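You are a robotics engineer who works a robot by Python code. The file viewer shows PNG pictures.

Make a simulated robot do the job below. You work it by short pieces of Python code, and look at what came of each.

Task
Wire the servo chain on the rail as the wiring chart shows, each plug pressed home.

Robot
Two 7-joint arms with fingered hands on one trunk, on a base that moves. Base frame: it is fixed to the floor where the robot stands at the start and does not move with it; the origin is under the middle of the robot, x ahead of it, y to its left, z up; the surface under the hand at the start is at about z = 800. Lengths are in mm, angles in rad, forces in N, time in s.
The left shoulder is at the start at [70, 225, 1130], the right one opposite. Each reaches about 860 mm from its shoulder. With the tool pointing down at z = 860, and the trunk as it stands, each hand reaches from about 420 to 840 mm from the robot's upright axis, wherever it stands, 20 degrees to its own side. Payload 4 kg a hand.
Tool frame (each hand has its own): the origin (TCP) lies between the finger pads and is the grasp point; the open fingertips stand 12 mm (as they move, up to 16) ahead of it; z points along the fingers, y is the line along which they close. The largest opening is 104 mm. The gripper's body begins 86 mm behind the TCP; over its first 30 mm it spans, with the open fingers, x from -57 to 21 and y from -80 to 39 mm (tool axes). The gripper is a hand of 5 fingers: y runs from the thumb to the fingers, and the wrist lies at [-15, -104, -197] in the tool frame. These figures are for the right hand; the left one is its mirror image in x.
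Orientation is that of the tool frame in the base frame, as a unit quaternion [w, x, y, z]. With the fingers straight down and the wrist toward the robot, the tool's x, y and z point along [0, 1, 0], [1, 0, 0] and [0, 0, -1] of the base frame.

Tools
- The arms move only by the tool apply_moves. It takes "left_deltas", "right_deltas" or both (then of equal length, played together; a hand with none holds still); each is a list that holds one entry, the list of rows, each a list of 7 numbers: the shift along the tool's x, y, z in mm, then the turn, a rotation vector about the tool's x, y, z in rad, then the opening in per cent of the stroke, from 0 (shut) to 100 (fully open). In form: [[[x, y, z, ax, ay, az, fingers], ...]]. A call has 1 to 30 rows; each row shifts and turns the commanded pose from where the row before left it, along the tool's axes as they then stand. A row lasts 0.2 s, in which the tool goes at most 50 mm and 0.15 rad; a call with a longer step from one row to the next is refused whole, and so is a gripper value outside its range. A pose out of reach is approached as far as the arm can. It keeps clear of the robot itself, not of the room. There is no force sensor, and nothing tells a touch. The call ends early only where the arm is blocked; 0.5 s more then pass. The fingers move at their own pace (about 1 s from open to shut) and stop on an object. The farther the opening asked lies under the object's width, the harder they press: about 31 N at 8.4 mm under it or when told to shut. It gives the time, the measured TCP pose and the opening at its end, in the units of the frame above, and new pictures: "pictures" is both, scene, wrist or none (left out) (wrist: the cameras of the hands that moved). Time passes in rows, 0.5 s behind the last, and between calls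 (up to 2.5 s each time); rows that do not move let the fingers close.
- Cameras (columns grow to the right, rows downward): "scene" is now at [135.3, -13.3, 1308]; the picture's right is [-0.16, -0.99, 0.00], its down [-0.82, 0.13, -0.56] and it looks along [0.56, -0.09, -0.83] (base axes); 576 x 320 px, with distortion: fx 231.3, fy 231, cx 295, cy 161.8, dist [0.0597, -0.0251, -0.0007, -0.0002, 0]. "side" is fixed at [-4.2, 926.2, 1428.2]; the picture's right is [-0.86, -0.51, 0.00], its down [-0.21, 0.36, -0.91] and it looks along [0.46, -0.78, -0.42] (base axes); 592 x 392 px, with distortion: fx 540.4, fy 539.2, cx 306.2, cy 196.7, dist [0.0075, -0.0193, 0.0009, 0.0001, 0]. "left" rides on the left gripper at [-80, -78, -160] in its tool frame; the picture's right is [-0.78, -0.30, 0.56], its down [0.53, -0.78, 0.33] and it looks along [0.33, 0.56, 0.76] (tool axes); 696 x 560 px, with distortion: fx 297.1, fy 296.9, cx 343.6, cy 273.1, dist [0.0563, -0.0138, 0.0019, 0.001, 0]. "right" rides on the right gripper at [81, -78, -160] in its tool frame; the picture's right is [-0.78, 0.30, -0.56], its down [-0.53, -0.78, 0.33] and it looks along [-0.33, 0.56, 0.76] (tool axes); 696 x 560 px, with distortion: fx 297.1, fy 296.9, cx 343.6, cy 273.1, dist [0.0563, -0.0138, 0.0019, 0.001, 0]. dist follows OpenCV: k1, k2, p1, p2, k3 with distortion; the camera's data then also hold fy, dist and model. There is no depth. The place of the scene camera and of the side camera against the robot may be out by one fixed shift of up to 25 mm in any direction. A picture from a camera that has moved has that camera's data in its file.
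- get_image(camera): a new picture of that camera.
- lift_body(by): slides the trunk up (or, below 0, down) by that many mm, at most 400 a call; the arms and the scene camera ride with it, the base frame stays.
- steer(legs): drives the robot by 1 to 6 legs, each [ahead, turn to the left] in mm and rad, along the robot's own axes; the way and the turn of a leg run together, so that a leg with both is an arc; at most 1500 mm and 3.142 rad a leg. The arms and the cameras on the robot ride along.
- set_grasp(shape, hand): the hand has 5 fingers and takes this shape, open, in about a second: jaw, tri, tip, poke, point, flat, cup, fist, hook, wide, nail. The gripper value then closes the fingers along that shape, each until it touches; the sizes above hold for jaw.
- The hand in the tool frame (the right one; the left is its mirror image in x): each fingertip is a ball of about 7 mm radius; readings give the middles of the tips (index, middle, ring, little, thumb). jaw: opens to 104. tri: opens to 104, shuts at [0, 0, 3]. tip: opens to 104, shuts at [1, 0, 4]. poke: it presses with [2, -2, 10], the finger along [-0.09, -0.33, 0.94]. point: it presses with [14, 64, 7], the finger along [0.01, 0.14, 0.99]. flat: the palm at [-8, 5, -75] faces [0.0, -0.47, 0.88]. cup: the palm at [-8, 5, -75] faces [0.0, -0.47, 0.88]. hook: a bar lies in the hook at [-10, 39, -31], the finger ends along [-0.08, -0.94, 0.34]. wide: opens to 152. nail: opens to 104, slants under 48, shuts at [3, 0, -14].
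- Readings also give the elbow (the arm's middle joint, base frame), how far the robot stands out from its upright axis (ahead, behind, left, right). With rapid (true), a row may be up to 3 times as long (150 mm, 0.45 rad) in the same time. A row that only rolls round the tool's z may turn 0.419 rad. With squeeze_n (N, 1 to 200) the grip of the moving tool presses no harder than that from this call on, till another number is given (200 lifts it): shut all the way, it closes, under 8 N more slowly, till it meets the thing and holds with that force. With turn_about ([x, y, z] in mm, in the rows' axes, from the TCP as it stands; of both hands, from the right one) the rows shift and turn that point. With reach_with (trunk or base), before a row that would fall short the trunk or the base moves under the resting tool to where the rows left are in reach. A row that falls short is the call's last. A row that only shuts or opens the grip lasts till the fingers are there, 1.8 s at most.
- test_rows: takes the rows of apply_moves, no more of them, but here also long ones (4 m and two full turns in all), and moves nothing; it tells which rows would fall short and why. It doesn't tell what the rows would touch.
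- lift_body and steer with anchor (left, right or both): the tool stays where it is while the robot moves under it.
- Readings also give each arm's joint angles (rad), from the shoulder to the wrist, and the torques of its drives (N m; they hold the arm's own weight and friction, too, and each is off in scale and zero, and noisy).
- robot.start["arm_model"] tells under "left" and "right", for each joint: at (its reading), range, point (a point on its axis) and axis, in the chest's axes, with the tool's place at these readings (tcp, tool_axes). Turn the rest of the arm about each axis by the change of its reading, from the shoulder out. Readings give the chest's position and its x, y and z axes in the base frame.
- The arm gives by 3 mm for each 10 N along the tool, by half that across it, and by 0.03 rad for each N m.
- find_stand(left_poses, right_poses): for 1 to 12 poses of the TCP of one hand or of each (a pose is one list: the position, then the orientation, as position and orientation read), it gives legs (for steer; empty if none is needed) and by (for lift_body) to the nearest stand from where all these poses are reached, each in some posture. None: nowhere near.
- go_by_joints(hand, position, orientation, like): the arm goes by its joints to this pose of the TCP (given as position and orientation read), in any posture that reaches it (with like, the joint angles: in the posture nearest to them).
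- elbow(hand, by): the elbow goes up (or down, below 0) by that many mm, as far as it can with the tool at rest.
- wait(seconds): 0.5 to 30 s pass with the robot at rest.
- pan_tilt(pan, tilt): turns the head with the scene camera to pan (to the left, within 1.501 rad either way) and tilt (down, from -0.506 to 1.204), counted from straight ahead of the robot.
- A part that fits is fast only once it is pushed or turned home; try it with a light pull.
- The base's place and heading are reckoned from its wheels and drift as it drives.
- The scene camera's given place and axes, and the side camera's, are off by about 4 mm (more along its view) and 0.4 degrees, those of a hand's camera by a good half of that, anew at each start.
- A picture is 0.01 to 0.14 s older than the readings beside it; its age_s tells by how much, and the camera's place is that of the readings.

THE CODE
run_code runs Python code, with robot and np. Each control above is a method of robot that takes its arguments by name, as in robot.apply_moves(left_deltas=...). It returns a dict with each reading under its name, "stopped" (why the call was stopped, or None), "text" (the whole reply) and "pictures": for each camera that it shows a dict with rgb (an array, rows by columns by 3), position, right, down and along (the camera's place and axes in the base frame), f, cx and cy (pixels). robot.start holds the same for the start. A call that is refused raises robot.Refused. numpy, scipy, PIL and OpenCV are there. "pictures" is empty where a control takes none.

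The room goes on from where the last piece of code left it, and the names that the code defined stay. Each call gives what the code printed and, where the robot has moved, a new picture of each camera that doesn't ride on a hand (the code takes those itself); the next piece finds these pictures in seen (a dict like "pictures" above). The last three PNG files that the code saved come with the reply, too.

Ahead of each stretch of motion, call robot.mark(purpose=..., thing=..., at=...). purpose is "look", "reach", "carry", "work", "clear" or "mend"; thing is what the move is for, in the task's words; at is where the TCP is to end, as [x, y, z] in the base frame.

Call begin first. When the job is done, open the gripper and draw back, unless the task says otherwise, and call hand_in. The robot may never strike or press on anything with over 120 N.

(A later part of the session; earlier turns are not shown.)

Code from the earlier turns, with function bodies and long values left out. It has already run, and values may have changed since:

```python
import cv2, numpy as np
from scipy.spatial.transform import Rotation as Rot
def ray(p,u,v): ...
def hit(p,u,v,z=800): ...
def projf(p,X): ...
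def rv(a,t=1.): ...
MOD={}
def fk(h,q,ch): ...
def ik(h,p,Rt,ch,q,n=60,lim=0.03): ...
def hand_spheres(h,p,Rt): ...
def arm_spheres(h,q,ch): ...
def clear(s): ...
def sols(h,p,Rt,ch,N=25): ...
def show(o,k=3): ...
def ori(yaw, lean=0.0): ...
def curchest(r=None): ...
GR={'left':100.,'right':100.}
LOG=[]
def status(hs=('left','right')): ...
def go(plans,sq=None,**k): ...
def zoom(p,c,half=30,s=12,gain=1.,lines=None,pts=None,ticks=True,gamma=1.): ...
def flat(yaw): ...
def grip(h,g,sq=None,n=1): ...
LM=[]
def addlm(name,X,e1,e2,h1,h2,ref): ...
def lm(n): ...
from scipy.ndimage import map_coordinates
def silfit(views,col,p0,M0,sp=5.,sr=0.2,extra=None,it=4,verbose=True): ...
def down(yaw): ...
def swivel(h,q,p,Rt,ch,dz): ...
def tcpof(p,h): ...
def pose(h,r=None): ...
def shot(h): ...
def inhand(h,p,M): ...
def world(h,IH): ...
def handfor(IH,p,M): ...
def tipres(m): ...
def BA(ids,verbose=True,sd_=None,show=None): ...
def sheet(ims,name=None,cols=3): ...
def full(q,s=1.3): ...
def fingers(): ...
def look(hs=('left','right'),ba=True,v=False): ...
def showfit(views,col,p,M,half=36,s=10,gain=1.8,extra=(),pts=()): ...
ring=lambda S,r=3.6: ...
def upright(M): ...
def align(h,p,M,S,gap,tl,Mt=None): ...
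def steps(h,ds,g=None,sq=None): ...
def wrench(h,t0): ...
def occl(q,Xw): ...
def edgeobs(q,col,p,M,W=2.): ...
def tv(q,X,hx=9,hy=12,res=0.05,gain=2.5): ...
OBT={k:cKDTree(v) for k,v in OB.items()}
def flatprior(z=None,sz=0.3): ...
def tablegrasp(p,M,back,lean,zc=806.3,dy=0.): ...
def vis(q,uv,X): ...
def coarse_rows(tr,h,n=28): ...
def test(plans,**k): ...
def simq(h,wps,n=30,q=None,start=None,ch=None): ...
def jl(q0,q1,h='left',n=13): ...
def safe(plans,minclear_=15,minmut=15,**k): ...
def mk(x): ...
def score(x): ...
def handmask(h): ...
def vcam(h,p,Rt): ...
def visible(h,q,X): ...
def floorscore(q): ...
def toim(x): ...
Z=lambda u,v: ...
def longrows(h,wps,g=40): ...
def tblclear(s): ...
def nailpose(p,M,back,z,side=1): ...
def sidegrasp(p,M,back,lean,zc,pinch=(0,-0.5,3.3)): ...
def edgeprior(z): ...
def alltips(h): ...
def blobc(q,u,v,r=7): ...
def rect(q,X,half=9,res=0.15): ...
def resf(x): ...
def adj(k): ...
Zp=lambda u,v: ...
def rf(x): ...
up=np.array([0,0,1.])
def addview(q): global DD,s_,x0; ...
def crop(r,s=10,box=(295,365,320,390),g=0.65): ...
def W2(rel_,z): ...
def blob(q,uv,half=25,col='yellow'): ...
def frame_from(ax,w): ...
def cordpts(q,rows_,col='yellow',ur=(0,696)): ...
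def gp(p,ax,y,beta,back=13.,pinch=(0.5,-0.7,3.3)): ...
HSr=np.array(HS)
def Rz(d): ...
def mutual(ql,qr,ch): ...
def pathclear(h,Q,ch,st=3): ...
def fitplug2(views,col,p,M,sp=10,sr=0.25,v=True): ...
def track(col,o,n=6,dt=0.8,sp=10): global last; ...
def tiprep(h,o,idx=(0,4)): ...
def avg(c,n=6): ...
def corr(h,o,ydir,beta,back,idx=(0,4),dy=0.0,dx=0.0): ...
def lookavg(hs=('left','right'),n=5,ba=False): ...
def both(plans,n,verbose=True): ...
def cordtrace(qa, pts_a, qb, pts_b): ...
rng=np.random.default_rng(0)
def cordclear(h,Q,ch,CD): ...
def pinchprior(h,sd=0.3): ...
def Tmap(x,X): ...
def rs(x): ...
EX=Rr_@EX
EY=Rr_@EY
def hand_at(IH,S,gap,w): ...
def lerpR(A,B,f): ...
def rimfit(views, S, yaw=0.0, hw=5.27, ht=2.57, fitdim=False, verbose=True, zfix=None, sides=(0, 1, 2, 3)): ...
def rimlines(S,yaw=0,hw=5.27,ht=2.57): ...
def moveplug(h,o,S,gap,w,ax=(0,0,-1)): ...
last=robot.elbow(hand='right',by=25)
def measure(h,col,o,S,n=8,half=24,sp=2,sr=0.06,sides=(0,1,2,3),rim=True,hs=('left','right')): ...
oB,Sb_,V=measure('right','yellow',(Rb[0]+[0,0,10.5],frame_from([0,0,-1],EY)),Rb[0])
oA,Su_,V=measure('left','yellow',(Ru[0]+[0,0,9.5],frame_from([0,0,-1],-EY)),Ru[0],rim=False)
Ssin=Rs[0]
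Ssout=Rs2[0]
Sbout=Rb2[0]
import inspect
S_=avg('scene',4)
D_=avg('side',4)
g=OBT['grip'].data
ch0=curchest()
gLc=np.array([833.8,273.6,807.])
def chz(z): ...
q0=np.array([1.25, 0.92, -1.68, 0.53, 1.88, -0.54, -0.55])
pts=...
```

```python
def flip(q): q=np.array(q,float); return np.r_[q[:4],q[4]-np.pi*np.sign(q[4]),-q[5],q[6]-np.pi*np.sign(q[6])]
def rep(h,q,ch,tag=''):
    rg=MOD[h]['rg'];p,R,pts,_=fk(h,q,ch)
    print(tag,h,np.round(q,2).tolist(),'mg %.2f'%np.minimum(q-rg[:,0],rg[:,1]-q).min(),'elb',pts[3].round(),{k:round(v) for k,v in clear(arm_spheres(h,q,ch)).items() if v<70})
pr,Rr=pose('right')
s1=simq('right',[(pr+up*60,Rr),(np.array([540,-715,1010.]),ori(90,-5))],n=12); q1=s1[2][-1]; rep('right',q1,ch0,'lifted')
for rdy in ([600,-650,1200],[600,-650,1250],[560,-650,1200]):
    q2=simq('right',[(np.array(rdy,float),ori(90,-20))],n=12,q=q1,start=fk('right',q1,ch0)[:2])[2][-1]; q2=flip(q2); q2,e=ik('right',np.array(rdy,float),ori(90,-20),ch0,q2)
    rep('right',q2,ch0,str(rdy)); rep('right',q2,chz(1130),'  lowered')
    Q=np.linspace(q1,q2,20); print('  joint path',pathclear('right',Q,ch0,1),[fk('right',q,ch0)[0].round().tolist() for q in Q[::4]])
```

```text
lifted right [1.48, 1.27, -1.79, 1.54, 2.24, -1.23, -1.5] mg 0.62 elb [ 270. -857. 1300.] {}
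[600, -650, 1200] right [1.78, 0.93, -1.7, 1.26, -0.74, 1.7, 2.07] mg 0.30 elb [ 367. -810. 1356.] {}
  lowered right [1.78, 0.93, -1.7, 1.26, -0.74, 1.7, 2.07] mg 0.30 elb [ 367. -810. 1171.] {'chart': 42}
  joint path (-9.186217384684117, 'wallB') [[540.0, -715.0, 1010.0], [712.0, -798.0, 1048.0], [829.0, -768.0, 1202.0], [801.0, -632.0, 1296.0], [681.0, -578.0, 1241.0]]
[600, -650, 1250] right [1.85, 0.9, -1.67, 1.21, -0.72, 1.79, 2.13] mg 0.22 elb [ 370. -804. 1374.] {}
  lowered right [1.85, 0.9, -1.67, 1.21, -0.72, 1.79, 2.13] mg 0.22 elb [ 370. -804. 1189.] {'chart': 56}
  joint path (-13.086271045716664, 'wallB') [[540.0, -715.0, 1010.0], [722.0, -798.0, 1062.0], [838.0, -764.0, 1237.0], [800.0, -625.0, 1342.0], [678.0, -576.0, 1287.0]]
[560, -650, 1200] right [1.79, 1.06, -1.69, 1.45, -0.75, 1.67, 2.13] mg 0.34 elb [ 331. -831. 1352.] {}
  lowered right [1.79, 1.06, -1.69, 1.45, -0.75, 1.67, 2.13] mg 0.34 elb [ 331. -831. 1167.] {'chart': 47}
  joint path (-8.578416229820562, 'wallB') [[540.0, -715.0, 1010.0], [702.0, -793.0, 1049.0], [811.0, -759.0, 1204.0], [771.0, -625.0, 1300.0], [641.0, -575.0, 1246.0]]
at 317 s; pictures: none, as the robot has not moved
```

```python
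def jpath(h,qa,qb,ch,tag=''):
    Q=np.linspace(qa,qb,25); P=np.array([fk(h,q,ch)[0] for q in Q]); a,b=P[0],P[-1]; t=np.clip((P-a)@(b-a)/((b-a)@(b-a)),0,1)
    dev=np.linalg.norm(P-(a+t[:,None]*(b-a)),axis=1).max()
    print(tag,'clear',np.round(pathclear(h,Q,ch,1)[0]),pathclear(h,Q,ch,1)[1],'dev',round(dev),'minz',round(P[:,2].min()),P[::6].round().tolist()); return Q
for lift,lean in (([530,-725,960],10),([540,-720,970],20)):
    s1=simq('right',[(pr+up*50,Rr),(np.array(lift,float),ori(90,lean))],n=12); q1=s1[2][-1]; rep('right',q1,ch0,'lifted'); print(pathclear('right',s1[2],ch0,1))
    for qe in ([1.8,1.1,-1.7,1.75,-0.6,0.7,1.4],[1.8,1.2,-1.7,1.9,-0.6,0.9,1.5],[1.75,1.3,-1.7,2.0,-0.6,1.0,1.5],[1.85,1.2,-1.6,1.8,-0.7,1.2,1.7]):
        qe=np.array(qe); jpath('right',q1,qe,ch0,str(qe)); rep('right',qe,chz(1130),'   low'); print('   z',fk('right',qe,ch0)[1][:,2].round(2))
```

```text
lifted right [1.36, 1.4, -1.82, 1.67, 2.23, -0.9, -1.75] mg 0.63 elb [ 226. -865. 1294.] {'chart': 32}
(2.177243817983374, 'chart')
[ 1.8  1.1 -1.7  1.8 -0.6  0.7  1.4] clear 17.0 wallB dev 187 minz 960 [[530.0, -725.0, 960.0], [667.0, -778.0, 1021.0], [769.0, -722.0, 1168.0], [757.0, -592.0, 1271.0], [691.0, -529.0, 1254.0]]
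   low right [1.8, 1.1, -1.7, 1.75, -0.6, 0.7, 1.4] mg 0.76 elb [ 318. -838. 1165.] {'chart': 45, 'cyc': 31}
   z [ 0.6  0.3 -0.7]
[ 1.8  1.2 -1.7  1.9 -0.6  0.9  1.5] clear 32.0 chart dev 209 minz 960 [[530.0, -725.0, 960.0], [666.0, -769.0, 1028.0], [750.0, -695.0, 1183.0], [699.0, -557.0, 1272.0], [602.0, -522.0, 1225.0]]
   low right [1.8, 1.2, -1.7, 1.9, -0.6, 0.9, 1.5] mg 0.61 elb [ 289. -850. 1158.] {'chart': 41}
   z [ 0.4  0.4 -0.8]
[ 1.8  1.3 -1.7  2.  -0.6  1.   1.5] clear 32.0 chart dev 222 minz 960 [[530.0, -725.0, 960.0], [658.0, -768.0, 1026.0], [731.0, -689.0, 1178.0], [660.0, -552.0, 1255.0], [544.0, -531.0, 1195.0]]
   low right [1.75, 1.3, -1.7, 2.0, -0.6, 1.0, 1.5] mg 0.51 elb [ 259. -860. 1146.] {'chart': 28}
   z [ 0.3  0.4 -0.9]
[ 1.9  1.2 -1.6  1.8 -0.7  1.2  1.7] clear 30.0 wallB dev 224 minz 960 [[530.0, -725.0, 960.0], [690.0, -779.0, 1056.0], [763.0, -693.0, 1247.0], [679.0, -556.0, 1320.0], [587.0, -569.0, 1252.0]]
   low right [1.85, 1.2, -1.6, 1.8, -0.7, 1.2, 1.7] mg 0.71 elb [ 287. -850. 1167.] {'chart': 60}
   z [ 0.3  0.2 -0.9]
lifted right [1.33, 1.46, -1.8, 1.77, 2.23, -0.75, -1.85] mg 0.63 elb [ 204. -868. 1298.] {'chart': 14}
(-3.1467548438419044, 'chart')
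[ 1.8  1.1 -1.7  1.8 -0.6  0.7  1.4] clear 14.0 chart dev 167 minz 970 [[540.0, -720.0, 970.0], [669.0, -763.0, 1038.0], [758.0, -705.0, 1179.0], [745.0, -584.0, 1271.0], [691.0, -529.0, 1254.0]]
   low right [1.8, 1.1, -1.7, 1.75, -0.6, 0.7, 1.4] mg 0.76 elb [ 318. -838. 1165.] {'chart': 45, 'cyc': 31}
   z [ 0.6  0.3 -0.7]
[ 1.8  1.2 -1.7  1.9 -0.6  0.9  1.5] clear 14.0 chart dev 190 minz 970 [[540.0, -720.0, 970.0], [666.0, -755.0, 1047.0], [737.0, -678.0, 1196.0], [685.0, -550.0, 1272.0], [602.0, -522.0, 1225.0]]
   low right [1.8, 1.2, -1.7, 1.9, -0.6, 0.9, 1.5] mg 0.61 elb [ 289. -850. 1158.] {'chart': 41}
   z [ 0.4  0.4 -0.8]
[ 1.8  1.3 -1.7  2.  -0.6  1.   1.5] clear 14.0 chart dev 204 minz 970 [[540.0, -720.0, 970.0], [659.0, -754.0, 1046.0], [717.0, -673.0, 1192.0], [645.0, -545.0, 1257.0], [544.0, -531.0, 1195.0]]
   low right [1.75, 1.3, -1.7, 2.0, -0.6, 1.0, 1.5] mg 0.51 elb [ 259. -860. 1146.] {'chart': 28}
   z [ 0.3  0.4 -0.9]
[ 1.9  1.2 -1.6  1.8 -0.7  1.2  1.7] clear 14.0 chart dev 205 minz 970 [[540.0, -720.0, 970.0], [689.0, -765.0, 1077.0], [746.0, -677.0, 1258.0], [665.0, -551.0, 1319.0], [587.0, -569.0, 1252.0]]
   low right [1.85, 1.2, -1.6, 1.8, -0.7, 1.2, 1.7] mg 0.71 elb [ 287. -850. 1167.] {'chart': 60}
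   z [ 0.3  0.2 -0.9]
at 317 s; pictures: none, as the robot has not moved
```

```python
res=[]
for lift,lean in (([530,-722,985],8),([535,-715,990],15),([520,-715,1010],10),([525,-700,1020],18)):
    s1=simq('right',[(pr+np.array([3,0,45]),ori(90,5)),(np.array(lift,float),ori(90,lean))],n=12); q1=s1[2][-1]; c1=pathclear('right',s1[2][3:],ch0,1)[0]
    for k in range(150):
        qe=np.array([1.85,1.2,-1.6,1.8,-0.8,0.7,1.4])+rng.normal(0,1,7)*np.array([.1,.12,.1,.15,.25,.25,.3])
        Q=np.linspace(q1,qe,13); P=np.array([fk('right',q,ch0)[0] for q in Q]); a,b=P[0],P[-1]; t=np.clip((P-a)@(b-a)/((b-a)@(b-a)),0,1)
        dev=np.linalg.norm(P-(a+t[:,None]*(b-a)),axis=1).max()
        if dev>180 or qe[5]<0.55: continue
        c=pathclear('right',Q,ch0,1)[0]; cl=min(clear(arm_spheres('right',qe,chz(1130))).values())
        res.append((min(c,cl-10),c,cl,dev,c1,lift,lean,qe,b))
res.sort(key=lambda r:-r[0])
for r in res[:8]: print([round(x) for x in r[1:5]],r[5],r[6],np.round(r[7],2).tolist(),r[8].round())
```

```text
[56, 69, 170, 22] [525, -700, 1020] 18 [1.9, 1.18, -1.6, 1.96, -0.79, 0.59, 0.93] [ 672. -508. 1350.]
[56, 79, 178, 22] [525, -700, 1020] 18 [1.98, 1.15, -1.69, 2.0, -0.97, 1.04, 1.36] [ 605. -529. 1254.]
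[56, 76, 171, 22] [525, -700, 1020] 18 [1.92, 1.37, -1.57, 1.8, -0.8, 1.25, 1.49] [ 589. -649. 1278.]
[56, 67, 123, 22] [525, -700, 1020] 18 [1.91, 1.32, -1.64, 1.93, -1.29, 0.81, 1.58] [ 678. -649. 1277.]
[56, 67, 151, 22] [525, -700, 1020] 18 [1.84, 1.27, -1.51, 1.96, -1.07, 0.75, 1.68] [ 661. -577. 1308.]
[56, 71, 169, 22] [525, -700, 1020] 18 [1.93, 1.15, -1.65, 1.98, -0.94, 0.63, 1.91] [ 649. -502. 1304.]
[56, 74, 176, 22] [525, -700, 1020] 18 [1.9, 1.06, -1.36, 1.99, -1.2, 0.76, 1.58] [ 659. -478. 1405.]
[56, 73, 134, 22] [525, -700, 1020] 18 [1.85, 1.39, -1.51, 1.82, -0.99, 0.97, 1.56] [ 648. -680. 1295.]
at 317 s; pictures: none, as the robot has not moved
```

```python
robot.mark(purpose='clear',thing='yellow cable plugs',at=[540,-540,1020])
steps('left',[-up*2]); grip('left',22)
pl,Rl=pose('left'); pr,Rr=pose('right')
PL={'left':[(pl+up*45,Rl,22),(np.array([540,-560,990.]),ori(-90,0),22),(np.array([590,-430,1110.]),ori(-70,0),22),(np.array([610,-100,1170.]),ori(-30,-5),22),(np.array([660,160,1160.]),ori(3,-12),22)],
    'right':[(pr+np.array([3,0,45]),ori(90,5),26),(np.array([525,-712,985.]),ori(90,10),26),(np.array([525,-700,1020.]),ori(90,18),26),(np.array([525,-700,1020.]),ori(90,18),26),(np.array([525,-700,1020.]),ori(90,18),26)]}
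tr=test(PL)
V=lookavg(n=3); sheet([zoom(V[0],Su_+up*10,half=50,s=7,gain=1.7),zoom(V[1],Sb_+up*10,half=50,s=7,gain=1.7)],'a.png',cols=2)
```

```text
left moved [ 0.2 -0.2 -0.2] asked [ 0.  0. -2.] rot [-0.1 -0.   0. ] tq [13.87, -5.6, 6.84, 3.18, 0.21, 0.96, 0.17] tips [-3.3, 9.6, 4.0] [-1.6, -13.6, 1.9]
left opening 21.4 [-1.2, 17.8, 3.8] [0.4, -20.2, 2.2] [531.1, -562.7, 851.9]
rows 33 ikerr 0.0002 mutual 65
  left clear (34, 'chart', 0) low 840 q [1.17, 1.62, -1.06, 1.92, 1.2, -1.14, 0.38] elbow [ 263.1  239.2 1324.4]
  right clear (10, 'chart', 0) low 841 q [1.5, 1.53, -1.83, 1.91, 2.13, -0.85, -1.65] elbow [ 182.2 -867.7 1308.5]
every row is in reach
at 319 s; pictures: scene, side, a.png
```

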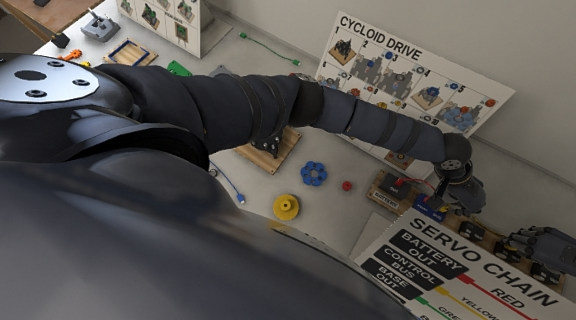

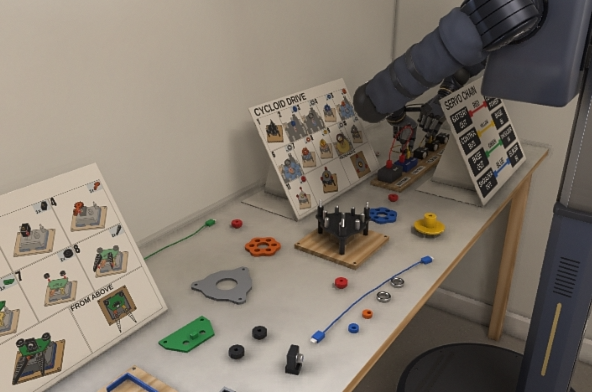

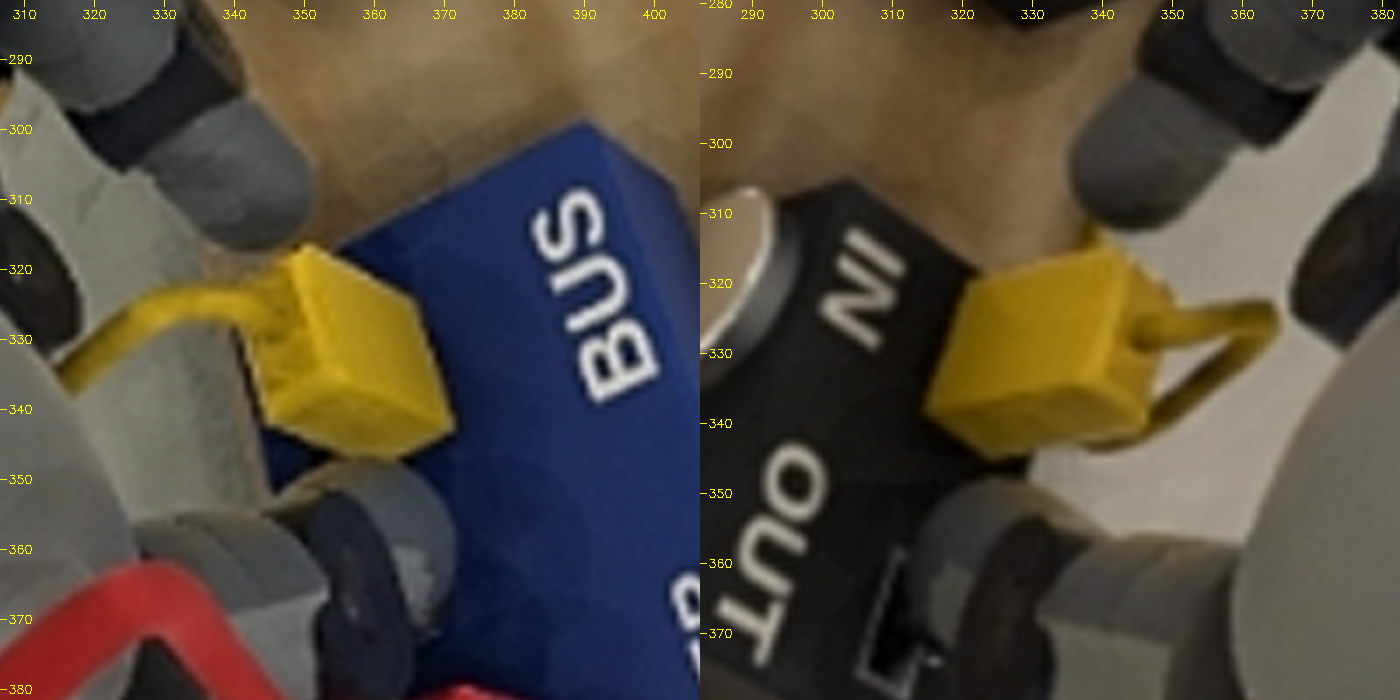

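```python
PL['left'][3]=(np.array([640,-120,1160.]),ori(-30,-5),22); PL['left'][4]=(np.array([710,150,1130.]),ori(3,-12),22)
tr=test(PL)
ql_end=simq('left',PL['left'],34)[2][-1]; print(ql_end.round(2)); rep('left',ql_end,chz(1130),'low')
if ql_end[1]<1.6:
    robot.mark(purpose='reach',thing='green cable, left plug',at=[710,150,1130])
    go(PL)
    S_=avg('scene',3)
    sheet([full(avg('left',3),1.1),full(avg('right',3),1.1)],'c.png',cols=2)
```

```text
rows 32 ikerr 0.0002 mutual 64
  left clear (34, 'chart', 0) low 840 q [1.16, 1.45, -1.09, 1.77, 1.11, -1.12, 0.38] elbow [ 312.5  229.5 1301.8]
  right clear (10, 'chart', 0) low 841 q [1.5, 1.53, -1.83, 1.91, 2.13, -0.85, -1.65] elbow [ 182.2 -867.7 1308.5]
every row is in reach
[ 1.2  1.4 -1.1  1.8  1.1 -1.1  0.4]
low left [1.16, 1.45, -1.09, 1.77, 1.11, -1.12, 0.38] mg 0.74 elb [ 314.  228. 1116.] {}
left err [-0.1  0.9 -1.1] [0.02, 0.15, -0.2]
right err [ 0.8 -0.6  0.5] [0.38, -0.37, 0.1]
left [710.7, 150.5, 1128.8] open 21.4 q [1.196, 1.454, -1.138, 1.768, 1.114, -1.107, 0.384] elb [315.1, 231.9, 1306.6]
right [525.5, -700.6, 1022.8] open 25.3 q [1.419, 1.538, -1.749, 1.908, 2.138, -0.846, -1.662] elb [181.2, -865.4, 1310.3]
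at 328 s; pictures: scene, side, c.png
```

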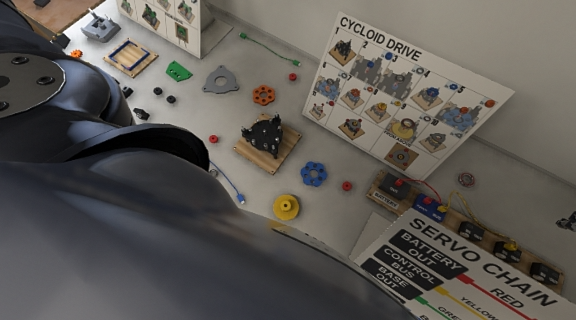

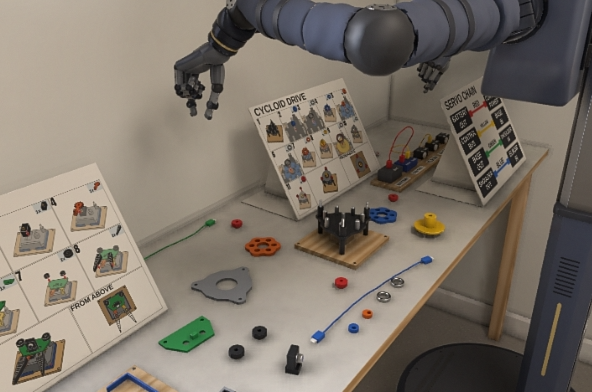

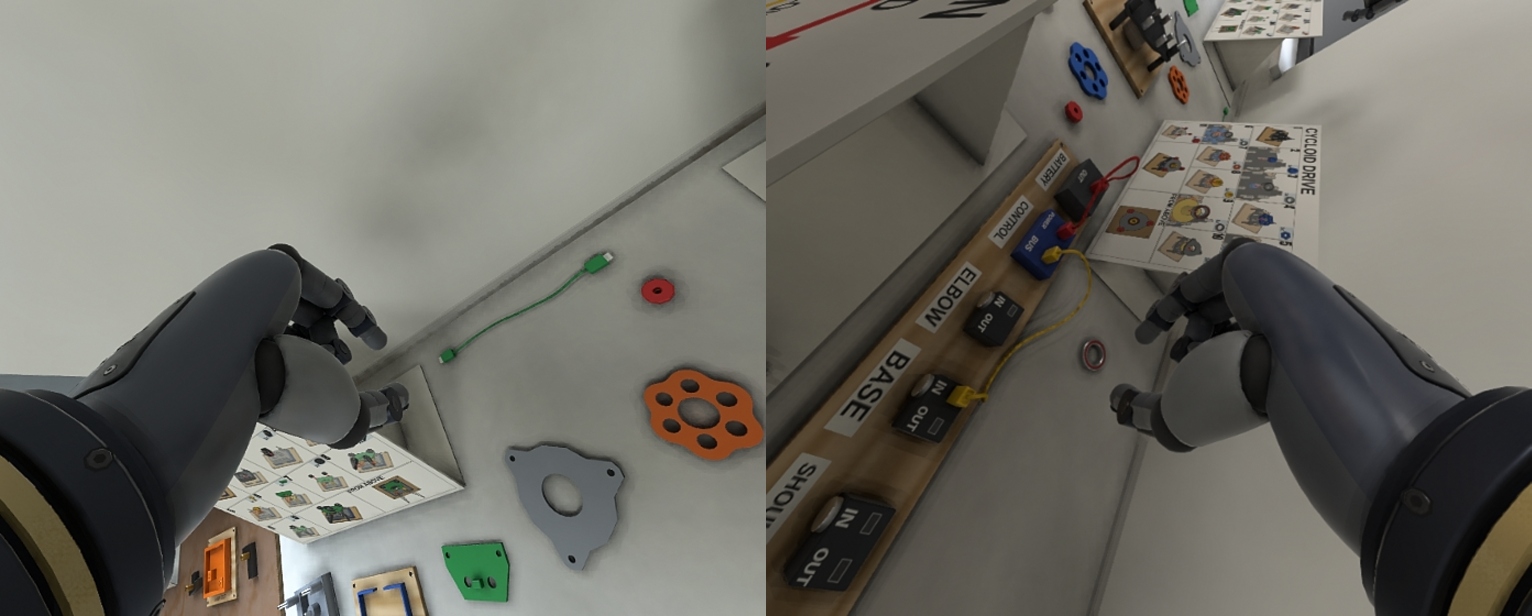

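```python
V=lookavg(('right',),n=6,ba=True); Vr0=V[0]; print(Vr0['id'])
print([ (l['n'],len(l['obs'])) for l in LM])
print('bearing',hit(Vr0,(1092-766)/1.1,353/1.1,808))
for nm,S in (('bout',Sbout),('sin',Ssin),('sout',Ssout)):
    print(nm,S,rimfit([Vr0],S,hw=5.42,ht=2.65,zfix=837.1)[0])
sheet([zoom(Vr0,S,half=30,s=10,gain=2.2,lines=rimlines(S)) for S in (Sbout,Ssin,Ssout)],'a.png')
VL0=lookavg(('left',),n=6)[0]
q1=np.array(last['right_joint angles']); ch0=curchest()
qe=np.array([1.92,1.37,-1.57,1.8,-0.9,1.2,1.5]); Q=jpath('right',q1,qe,ch0); rep('right',qe,chz(1130),'low')
pe,Re=fk('right',qe,ch0)[:2]; print(pe,Re.round(2),Rot.from_matrix(Re).as_quat(scalar_first=True))
```

```text
186
[('cyc0', 15), ('cyc1', 38), ('cyc2', 14), ('cyc3', 17), ('cyc4', 13), ('cyc5', 42), ('cyc6', 29), ('cyc7', 15), ('cyc8', 15), ('cyc9', 32), ('cyc10', 33), ('cyc11', 47), ('cyc12', 53), ('cyc13', 34), ('cyc14', 29), ('cyc15', 12), ('cyc16', 15), ('cyc17', 53), ('cyc18', 19), ('cyc19', 30), ('cyc20', 19), ('cyc21', 29), ('cyc22', 17), ('cyc23', 16), ('cyc24', 34), ('cyc25', 14), ('cyc26', 46), ('cyc27', 37), ('cyc28', 17), ('cyc29', 37), ('cyc30', 30), ('cyc31', 13), ('cyc32', 37), ('cyc33', 54), ('cyc34', 26), ('cyc35', 46), ('cyc36', 31), ('cyc37', 12), ('cyc38', 54), ('cyc39', 53), ('cyc40', 12), ('cyc41', 40), ('cyc42', 50), ('cyc43', 17), ('cyc44', 48), ('lBAT1', 81), ('lBAT2', 87), ('lCON1', 99), ('lCON2', 95), ('lELB1', 73), ('lELB2', 70), ('lBAS1', 53), ('lBAS2', 48), ('lSHO1', 35), ('lSHO2', 21), ('bat', 10), ('tOUT', 46), ('pwr', 29), ('bus', 28), ('tPWR', 100), ('tBUS', 97), ('ein', 54), ('tE', 73), ('bin', 19), ('bout', 21), ('tB', 55)]
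bearing [ 658.4 -617.8  808. ]
rim [ 512.2 -753.6  837.1] yaw 0.0  score 0.58
bout [ 512.2 -753.7  837.1] [ 512.2 -753.7  837.1]
rim [ 506.9 -818.4  837.1] yaw 0.0  score 0.56
sin [ 506.9 -818.5  837.1] [ 506.9 -818.4  837.1]
rim [ 504.8 -843.3  837.1] yaw 0.1  score 0.64
sout [ 504.9 -843.4  837.1] [ 504.8 -843.3  837.1]
 clear 56.0 chart dev 155 minz 1022 [[525.0, -700.0, 1022.0], [676.0, -776.0, 1136.0], [722.0, -717.0, 1317.0], [660.0, -616.0, 1353.0], [608.0, -665.0, 1277.0]]
low right [1.92, 1.37, -1.57, 1.8, -0.9, 1.2, 1.5] mg 0.71 elb [ 232. -862. 1159.] {}
[ 607.9 -665.2 1277.3] [[-0.8 -0.2  0.6]
 [-0.2  1.   0.1]
 [-0.6 -0.1 -0.8]] [ 0.3 -0.1  0.9  0. ]
at 328 s; pictures: a.png
```

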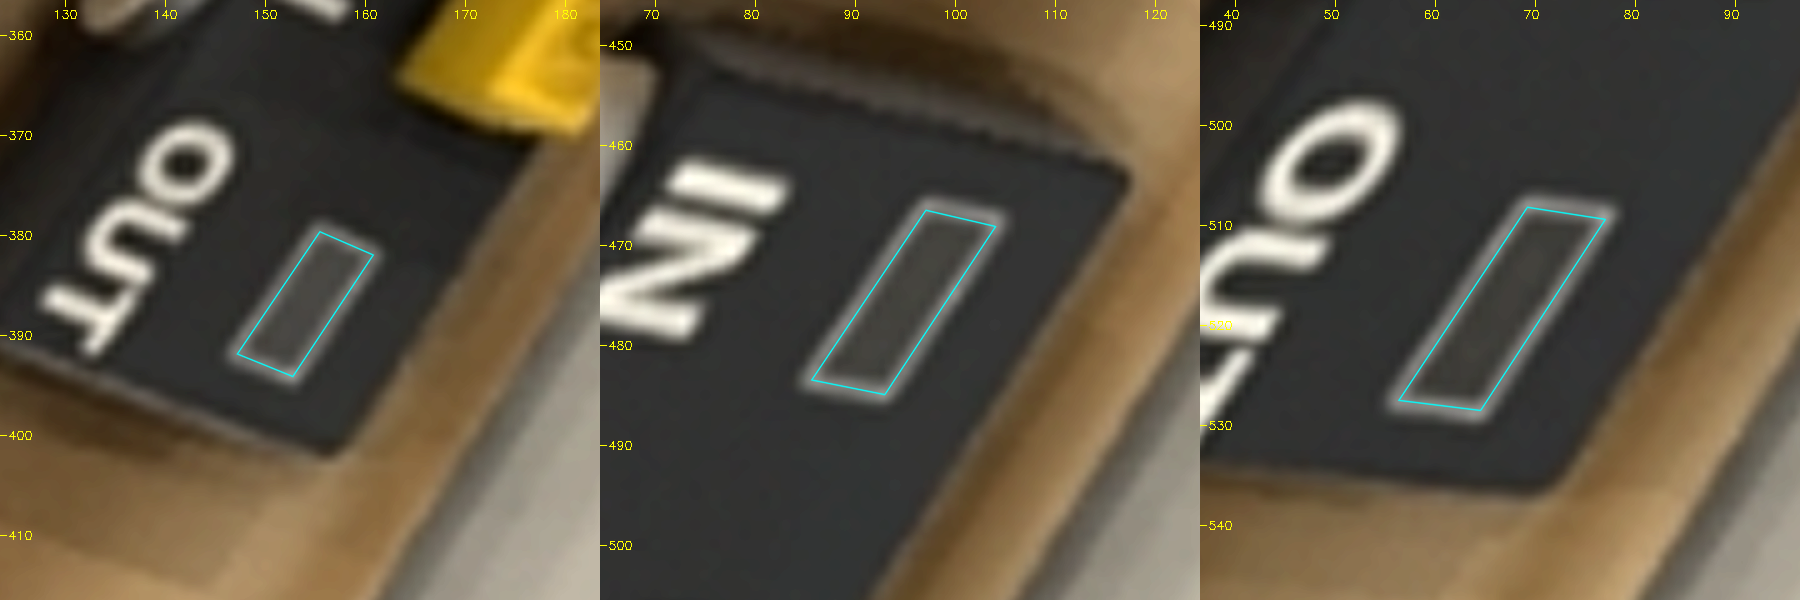

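```python
for l in LM:
    if l['n'] in ('tB','bout','tE','ein'): print(l['n'],l['X'],l['e1'].round(2),l['e2'].round(2),l['h'],l['ref'])
robot.mark(purpose='reach',thing='green cable, hanging plug (waiting pose)',at=[float(v) for v in pe])
try:
    last=robot.go_by_joints(hand='right',position=[float(v) for v in pe],orientation=[float(v) for v in Rot.from_matrix(Re).as_quat(scalar_first=True)],like=[float(v) for v in qe]); LOG.append(last)
    print(last['stopped'],last['clock']); status(); print(last['text'][:300]); print(last['chest position'])
except robot.Refused as e: print('refused',e)
```

```text
ein [ 521.1 -639.2  837.2] [-0.1 -1.   0. ] [-1.   0.1  0. ] (8.8, 6) 1
tE [ 504.  -650.7  837.1] [-0.1 -1.   0. ] [-1.   0.1  0. ] (18, 5.2) 1
bout [ 512.1 -754.1  836.9] [-0.1 -1.   0. ] [-1.   0.1  0. ] (8.8, 6) 1
tB [ 497.3 -740.9  837.1] [-0.1 -1.   0. ] [-1.   0.1  0. ] (18, 5.2) 1
None 332.7
left [710.8, 150.3, 1129.0] open 21.4 q [1.199, 1.454, -1.136, 1.768, 1.117, -1.112, 0.38] elb [314.2, 230.0, 1302.4]
right [607.3, -665.6, 1276.7] open 25.2 q [1.897, 1.368, -1.539, 1.796, -0.902, 1.21, 1.51] elb [232.7, -865.1, 1343.0]
clock: 332.7
left_position: [710.8, 150.3, 1129.0]
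left_orientation: [-0.073, 0.715, 0.691, 0.074]
left_opening: 21.4
left_shape: tip
left_fingertips: [[-1.2, 17.8, 3.8], [8.7, -4.0, -46.4], [25.7, -7.5, -55.9], [37.0, -7.9, -62.0], [0.4, -20.2, 2.2]]
left_joint angles: [1.199, 1.454, -1.136, 1.768,
[134.8, -305.7, 1315.4]
at 333 s; pictures: scene, side
```

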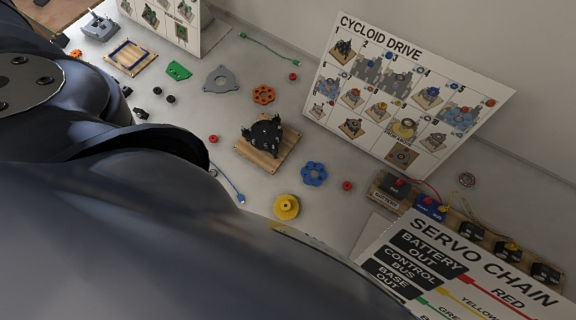

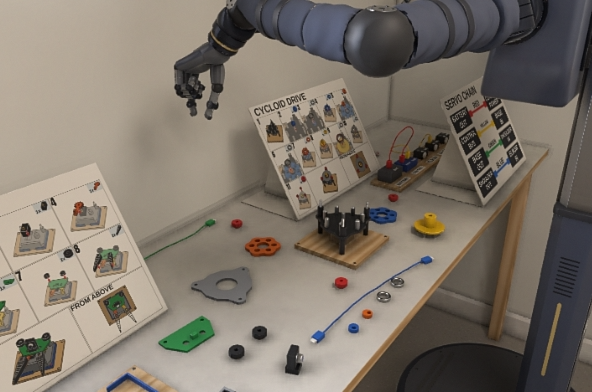

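```python
addlm('sin',Ssin,-EY,-EX,8.8,6,186); addlm('sout',Ssout,-EY,-EX,8.8,6,186)
addlm('tS',(Ssin+Ssout)/2+(lm('tB')-(Sb_+Sbout)/2),-EY,-EX,18,5.2,186)
robot.mark(purpose='reach',thing='green cable, left plug',at=[832,280,830])
last=robot.set_grasp(shape='nail',hand='left'); LOG.append(last); GR['left']=100.
print(last['left_fingertips'],last['left_opening'])
last=robot.lift_body(by=-185); LOG.append(last); print(last['stopped'],last['chest position']); status()
VL1=lookavg(('left',),n=6)[0]
sheet([full(VL1,1.5)],'c.png')
```

```text
Traceback (most recent call last):
  File "code194", line 3, in <module>
    addlm('tS',(Ssin+Ssout)/2+(lm('tB')-(Sb_+Sbout)/2),-EY,-EX,18,5.2,186)
                               ~~~~~~~~^~~~~~~~~~~~~~
TypeError: unsupported operand type(s) for -: 'dict' and 'float'
at 333 s; pictures: none, as the robot has not moved
```

```python
addlm('tS',(Ssin+Ssout)/2+(lm('tB')['X']-(Sb_+Sbout)/2),-EY,-EX,18,5.2,186)
robot.mark(purpose='reach',thing='green cable, left plug',at=[832,280,830])
last=robot.set_grasp(shape='nail',hand='left'); LOG.append(last); GR['left']=100.
print(last['left_fingertips'],last['left_opening'])
last=robot.lift_body(by=-185); LOG.append(last); print(last['stopped'],last['chest position']); status()
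VL1=lookavg(('left',),n=6)[0]
sheet([full(VL1,1.5)],'c.png')
```

```text
[[0.4, 55.1, 2.6], [8.7, -4.0, -46.4], [25.7, -7.5, -55.9], [37.0, -7.9, -62.0], [0.5, -59.2, 1.8]] 96.9
None [134.7, -306.8, 1133.5]
left [710.9, 149.9, 946.0] open 95.4 q [1.201, 1.452, -1.141, 1.768, 1.115, -1.108, 0.384] elb [313.2, 230.8, 1122.0]
right [607.2, -666.3, 1093.3] open 25.2 q [1.843, 1.368, -1.484, 1.798, -0.913, 1.211, 1.511] elb [233.3, -860.9, 1159.8]
at 338 s; pictures: scene, side, c.png
```

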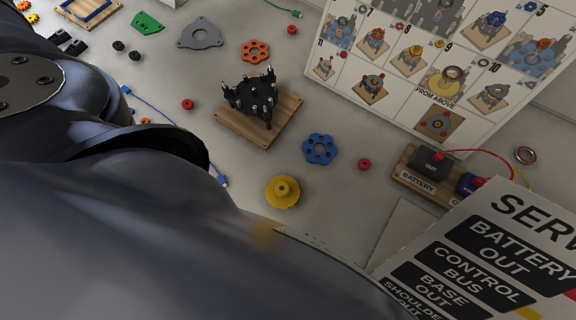

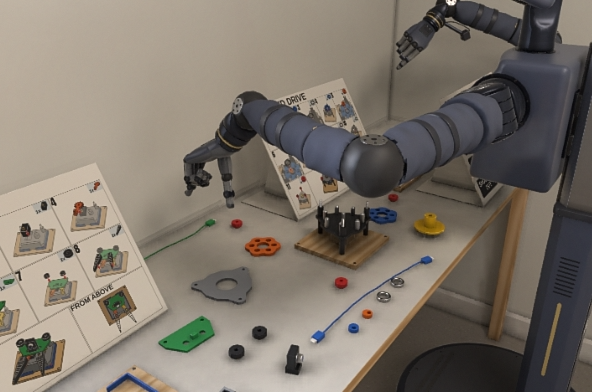

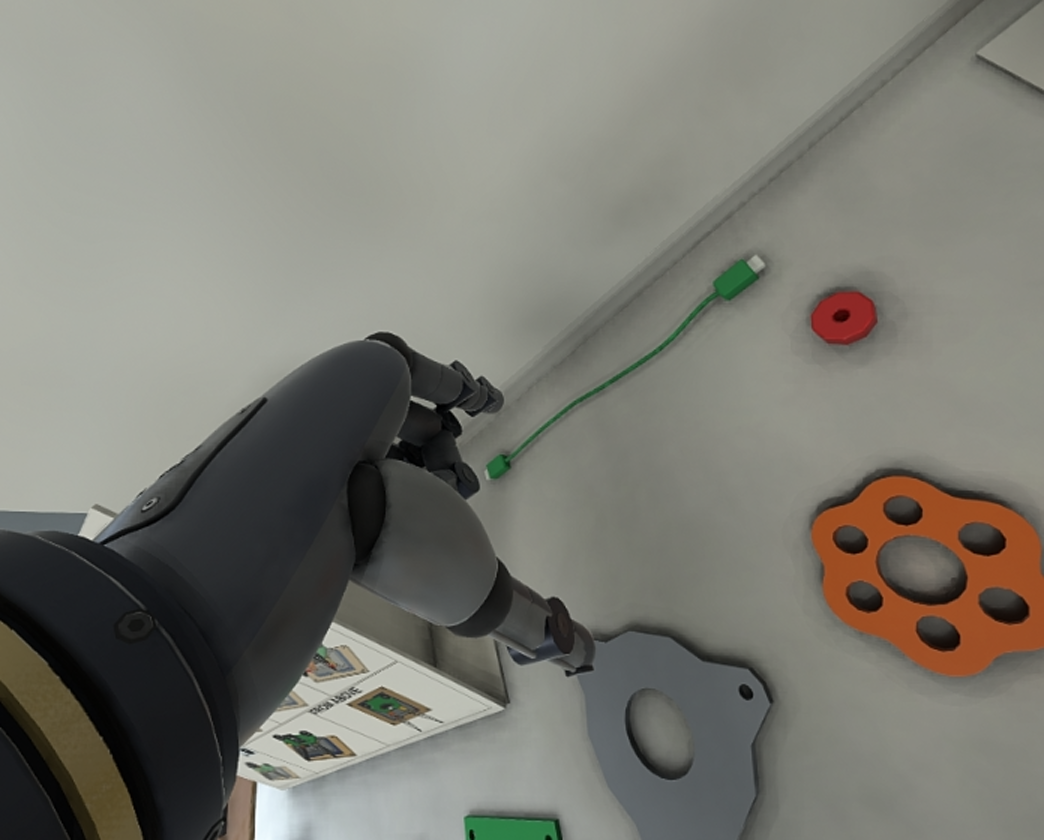

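```python
c=hit(VL1,497/1.5,466/1.5,807.5); print(c,hit(VL0,448/1.1,356/1.1,807.5))
M0=flat(1.52); p0=c+M0[:,2]*11
oG=silfit([VL0,VL1],'green',p0,M0,sp=5,sr=0.2,extra=flatprior(807.4,1.0),it=6)
print('yaw',np.degrees(np.arctan2(oG[1][1,2],oG[1][0,2])))
sheet(showfit([VL0,VL1],'green',*oG,half=20,s=16,gain=1.3)+[zoom(VL1,(345,255),half=40,s=8,gain=1.3)],'a.png')
for u,v in ((520,392),(600,325),(700,240),(530,400),(610,332)):
    print(hit(VL1,u/1.5,v/1.5,803).round())
print(hit(VL1,740/1.5,278/1.5,807.5),hit(VL1,843/1.5,315/1.5,812))
```

```text
[828.6 272.2 807.5] [827.6 272.  807.5]
n [22, 38] rms 0.2 front [831.  284.3 805. ] axis [0.073, 0.997, 0.0] w [-0.997, 0.073, -0.0] sd [0.35, 0.42, 0.53] [0.2 0.2 1.1]
yaw 85.82741179466879
[877. 219. 803.]
[867. 122. 803.]
[859.  30. 803.]
[861. 213. 803.]
[854. 118. 803.]
[809.9  30.1 807.5] [748.   10.5 812. ]
at 338 s; pictures: a.png
```

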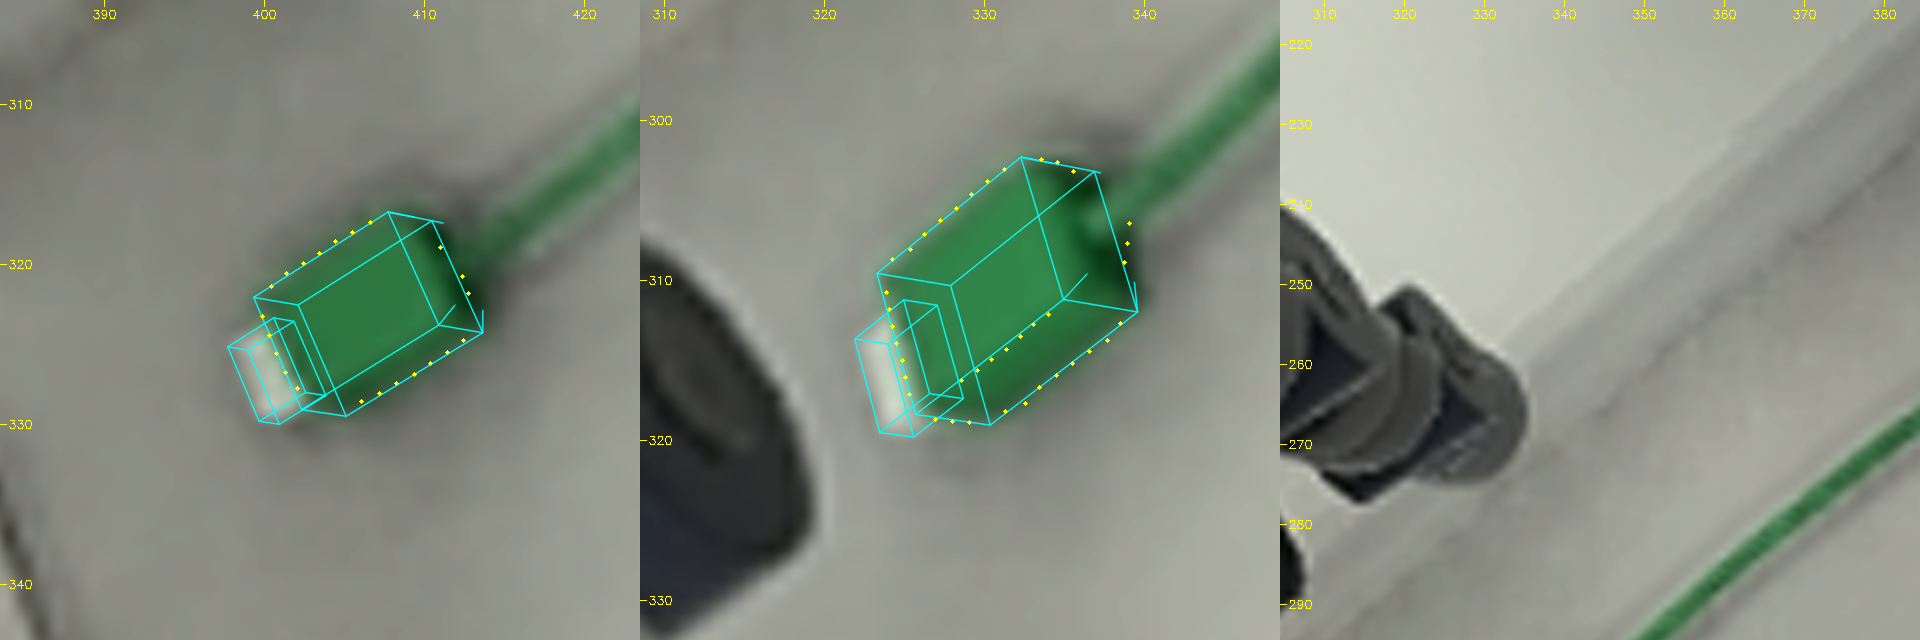

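```python
sheet([zoom(VL0,(560,180),half=60,s=7,gain=1.3),zoom(VL1,(480,150),half=60,s=7,gain=1.3)],'a.png',cols=2)
def prof(q,y):
    xs=np.arange(840,905,1.0); P=np.c_[xs,np.full_like(xs,y),np.full_like(xs,803)]
    v=0
    for dy in range(-20,21,4):
        uv=np.array(projf(q,P+np.array([0.085*dy,dy,0]))); v=v+map_coordinates(q['rgb'].astype(float).mean(2),[uv[:,1],uv[:,0]],order=1)
    return xs,v/11
for q in (VL0,VL1):
    xs,v=prof(q,120); print(q['position'].round(),dict(zip(xs.astype(int).tolist(),v.round().astype(int).tolist())))
```

```text
[ 630.   39. 1268.] {840: 125, 841: 124, 842: 124, 843: 123, 844: 122, 845: 122, 846: 121, 847: 120, 848: 119, 849: 118, 850: 117, 851: 116, 852: 115, 853: 114, 854: 113, 855: 112, 856: 112, 857: 111, 858: 110, 859: 109, 860: 109, 861: 109, 862: 108, 863: 108, 864: 106, 865: 97, 866: 87, 867: 83, 868: 83, 869: 84, 870: 86, 871: 90, 872: 97, 873: 104, 874: 111, 875: 113, 876: 114, 877: 116, 878: 118, 879: 119, 880: 118, 881: 118, 882: 121, 883: 127, 884: 130, 885: 133, 886: 138, 887: 142, 888: 144, 889: 143, 890: 144, 891: 144, 892: 144, 893: 144, 894: 144, 895: 145, 896: 145, 897: 145, 898: 145, 899: 145, 900: 145, 901: 145, 902: 145, 903: 145, 904: 145}
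[ 629.   38. 1085.] {840: 115, 841: 115, 842: 114, 843: 114, 844: 113, 845: 112, 846: 111, 847: 110, 848: 109, 849: 108, 850: 107, 851: 106, 852: 105, 853: 104, 854: 104, 855: 103, 856: 102, 857: 101, 858: 101, 859: 99, 860: 98, 861: 98, 862: 97, 863: 95, 864: 93, 865: 90, 866: 90, 867: 93, 868: 95, 869: 97, 870: 100, 871: 102, 872: 104, 873: 105, 874: 104, 875: 104, 876: 103, 877: 103, 878: 102, 879: 102, 880: 102, 881: 104, 882: 107, 883: 110, 884: 114, 885: 118, 886: 119, 887: 120, 888: 119, 889: 121, 890: 124, 891: 128, 892: 130, 893: 130, 894: 130, 895: 130, 896: 131, 897: 131, 898: 131, 899: 131, 900: 131, 901: 132, 902: 132, 903: 132, 904: 132}
at 338 s; pictures: a.png
```

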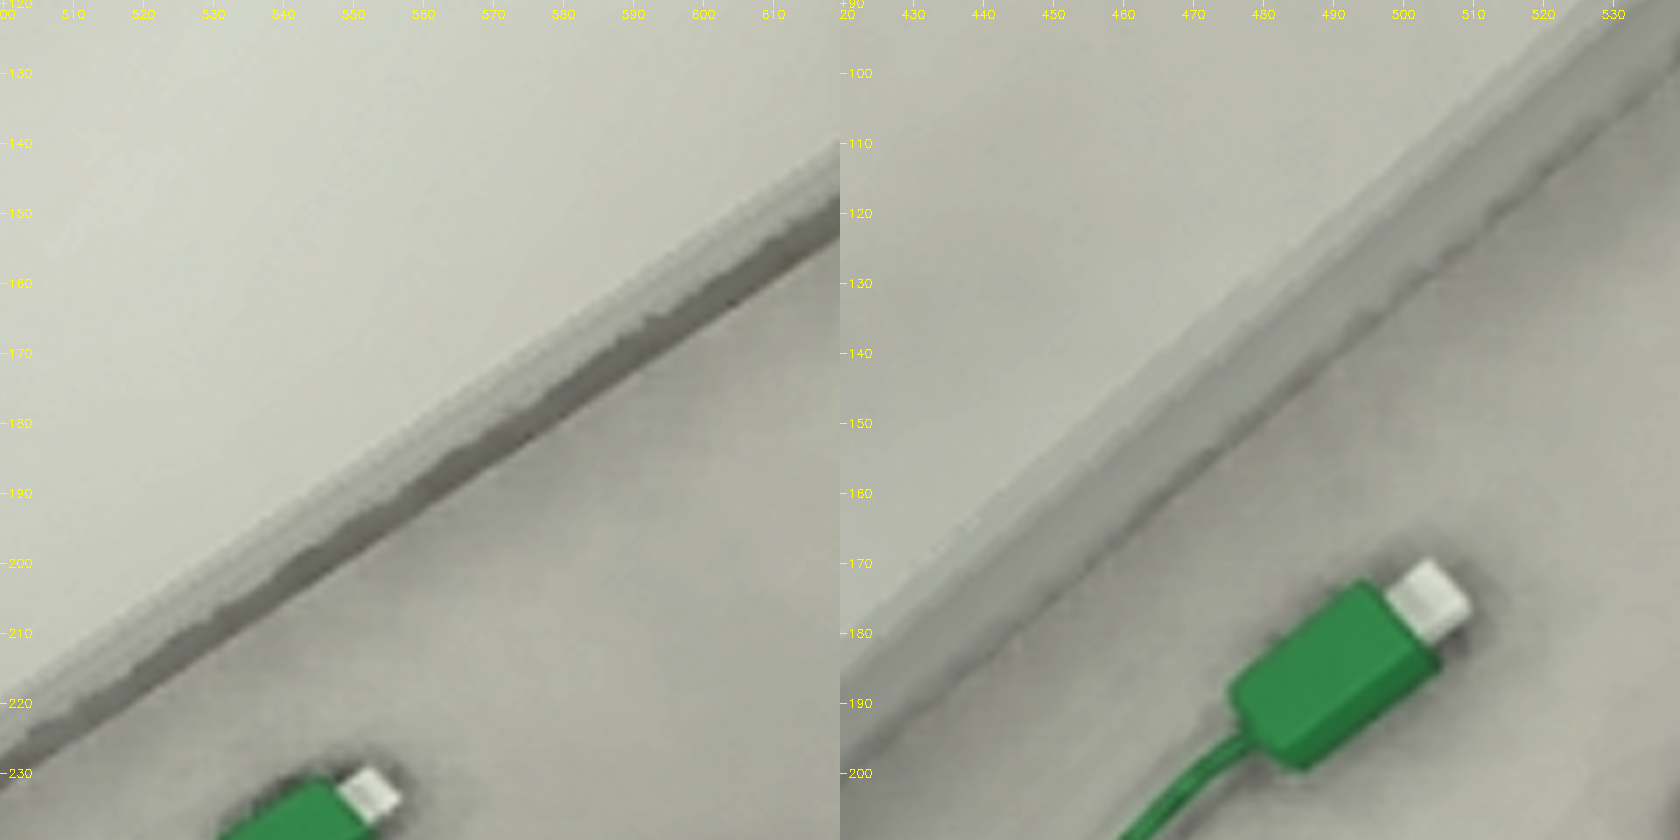

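```python
def leanpose(o,back,lean,zc,pinch,dyaw=0.):
    ax=o[1][:,2].copy(); ax[2]=0; ax/=np.linalg.norm(ax); zz=np.array([0,0,-1.])
    R=Rz(dyaw)@np.column_stack([ax,np.cross(zz,ax),zz])@rv([0,-np.radians(lean),0]); c=o[0]-ax*back; c[2]=zc
    return c-R@np.array(pinch),R
print(Rz(10).round(2))
ph,Rh=leanpose(oG,7.5,-12,850,(-2,0,-14)); print(ph,Rh.round(2))
PL={'left':[(np.array([780,225,895.]),Rh,27),(ph+[-6,0,0],Rh,27)]}
ok=safe(PL,minclear_=12,speed=0.55)
print(last['left_fingertips'],last['left_opening'])
VL2=lookavg(('left',),n=6)[0]; D_=avg('side',4)
sheet([zoom(VL2,(330,320),half=70,s=6,gain=1.6),zoom(D_,pose('left')[0]+up*30,half=70,s=6,gain=1.4)],'a.png',cols=2)
```

```text
[[ 1.  -0.2  0. ]
 [ 0.2  1.   0. ]
 [ 0.   0.   1. ]]
[830.8 281.7 836.7] [[ 0.1  1.   0. ]
 [ 1.  -0.1  0.2]
 [ 0.2  0.  -1. ]]
rows 10 ikerr 0.0002 mutual 314
  left clear (24, 'wallB', 10) low 826 q [1.16, 1.03, -1.13, 0.71, 1.42, -0.8, -0.42] elbow [ 425.7  165.5 1067.7]
left err [ 1.3  1.6 -0.9] [-0.09, -0.1, 0.05]
left [825.7, 282.0, 835.5] open 28.6 q [1.147, 1.018, -1.086, 0.702, 1.4, -0.806, -0.431] elb [427.2, 164.6, 1062.1]
[[-2.0, 20.9, -14.1], [9.1, -3.6, -46.9], [25.0, -6.9, -55.6], [35.7, -7.7, -60.5], [-1.6, -22.6, -15.5]] 28.6
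at 343 s; pictures: scene, side, a.png
```

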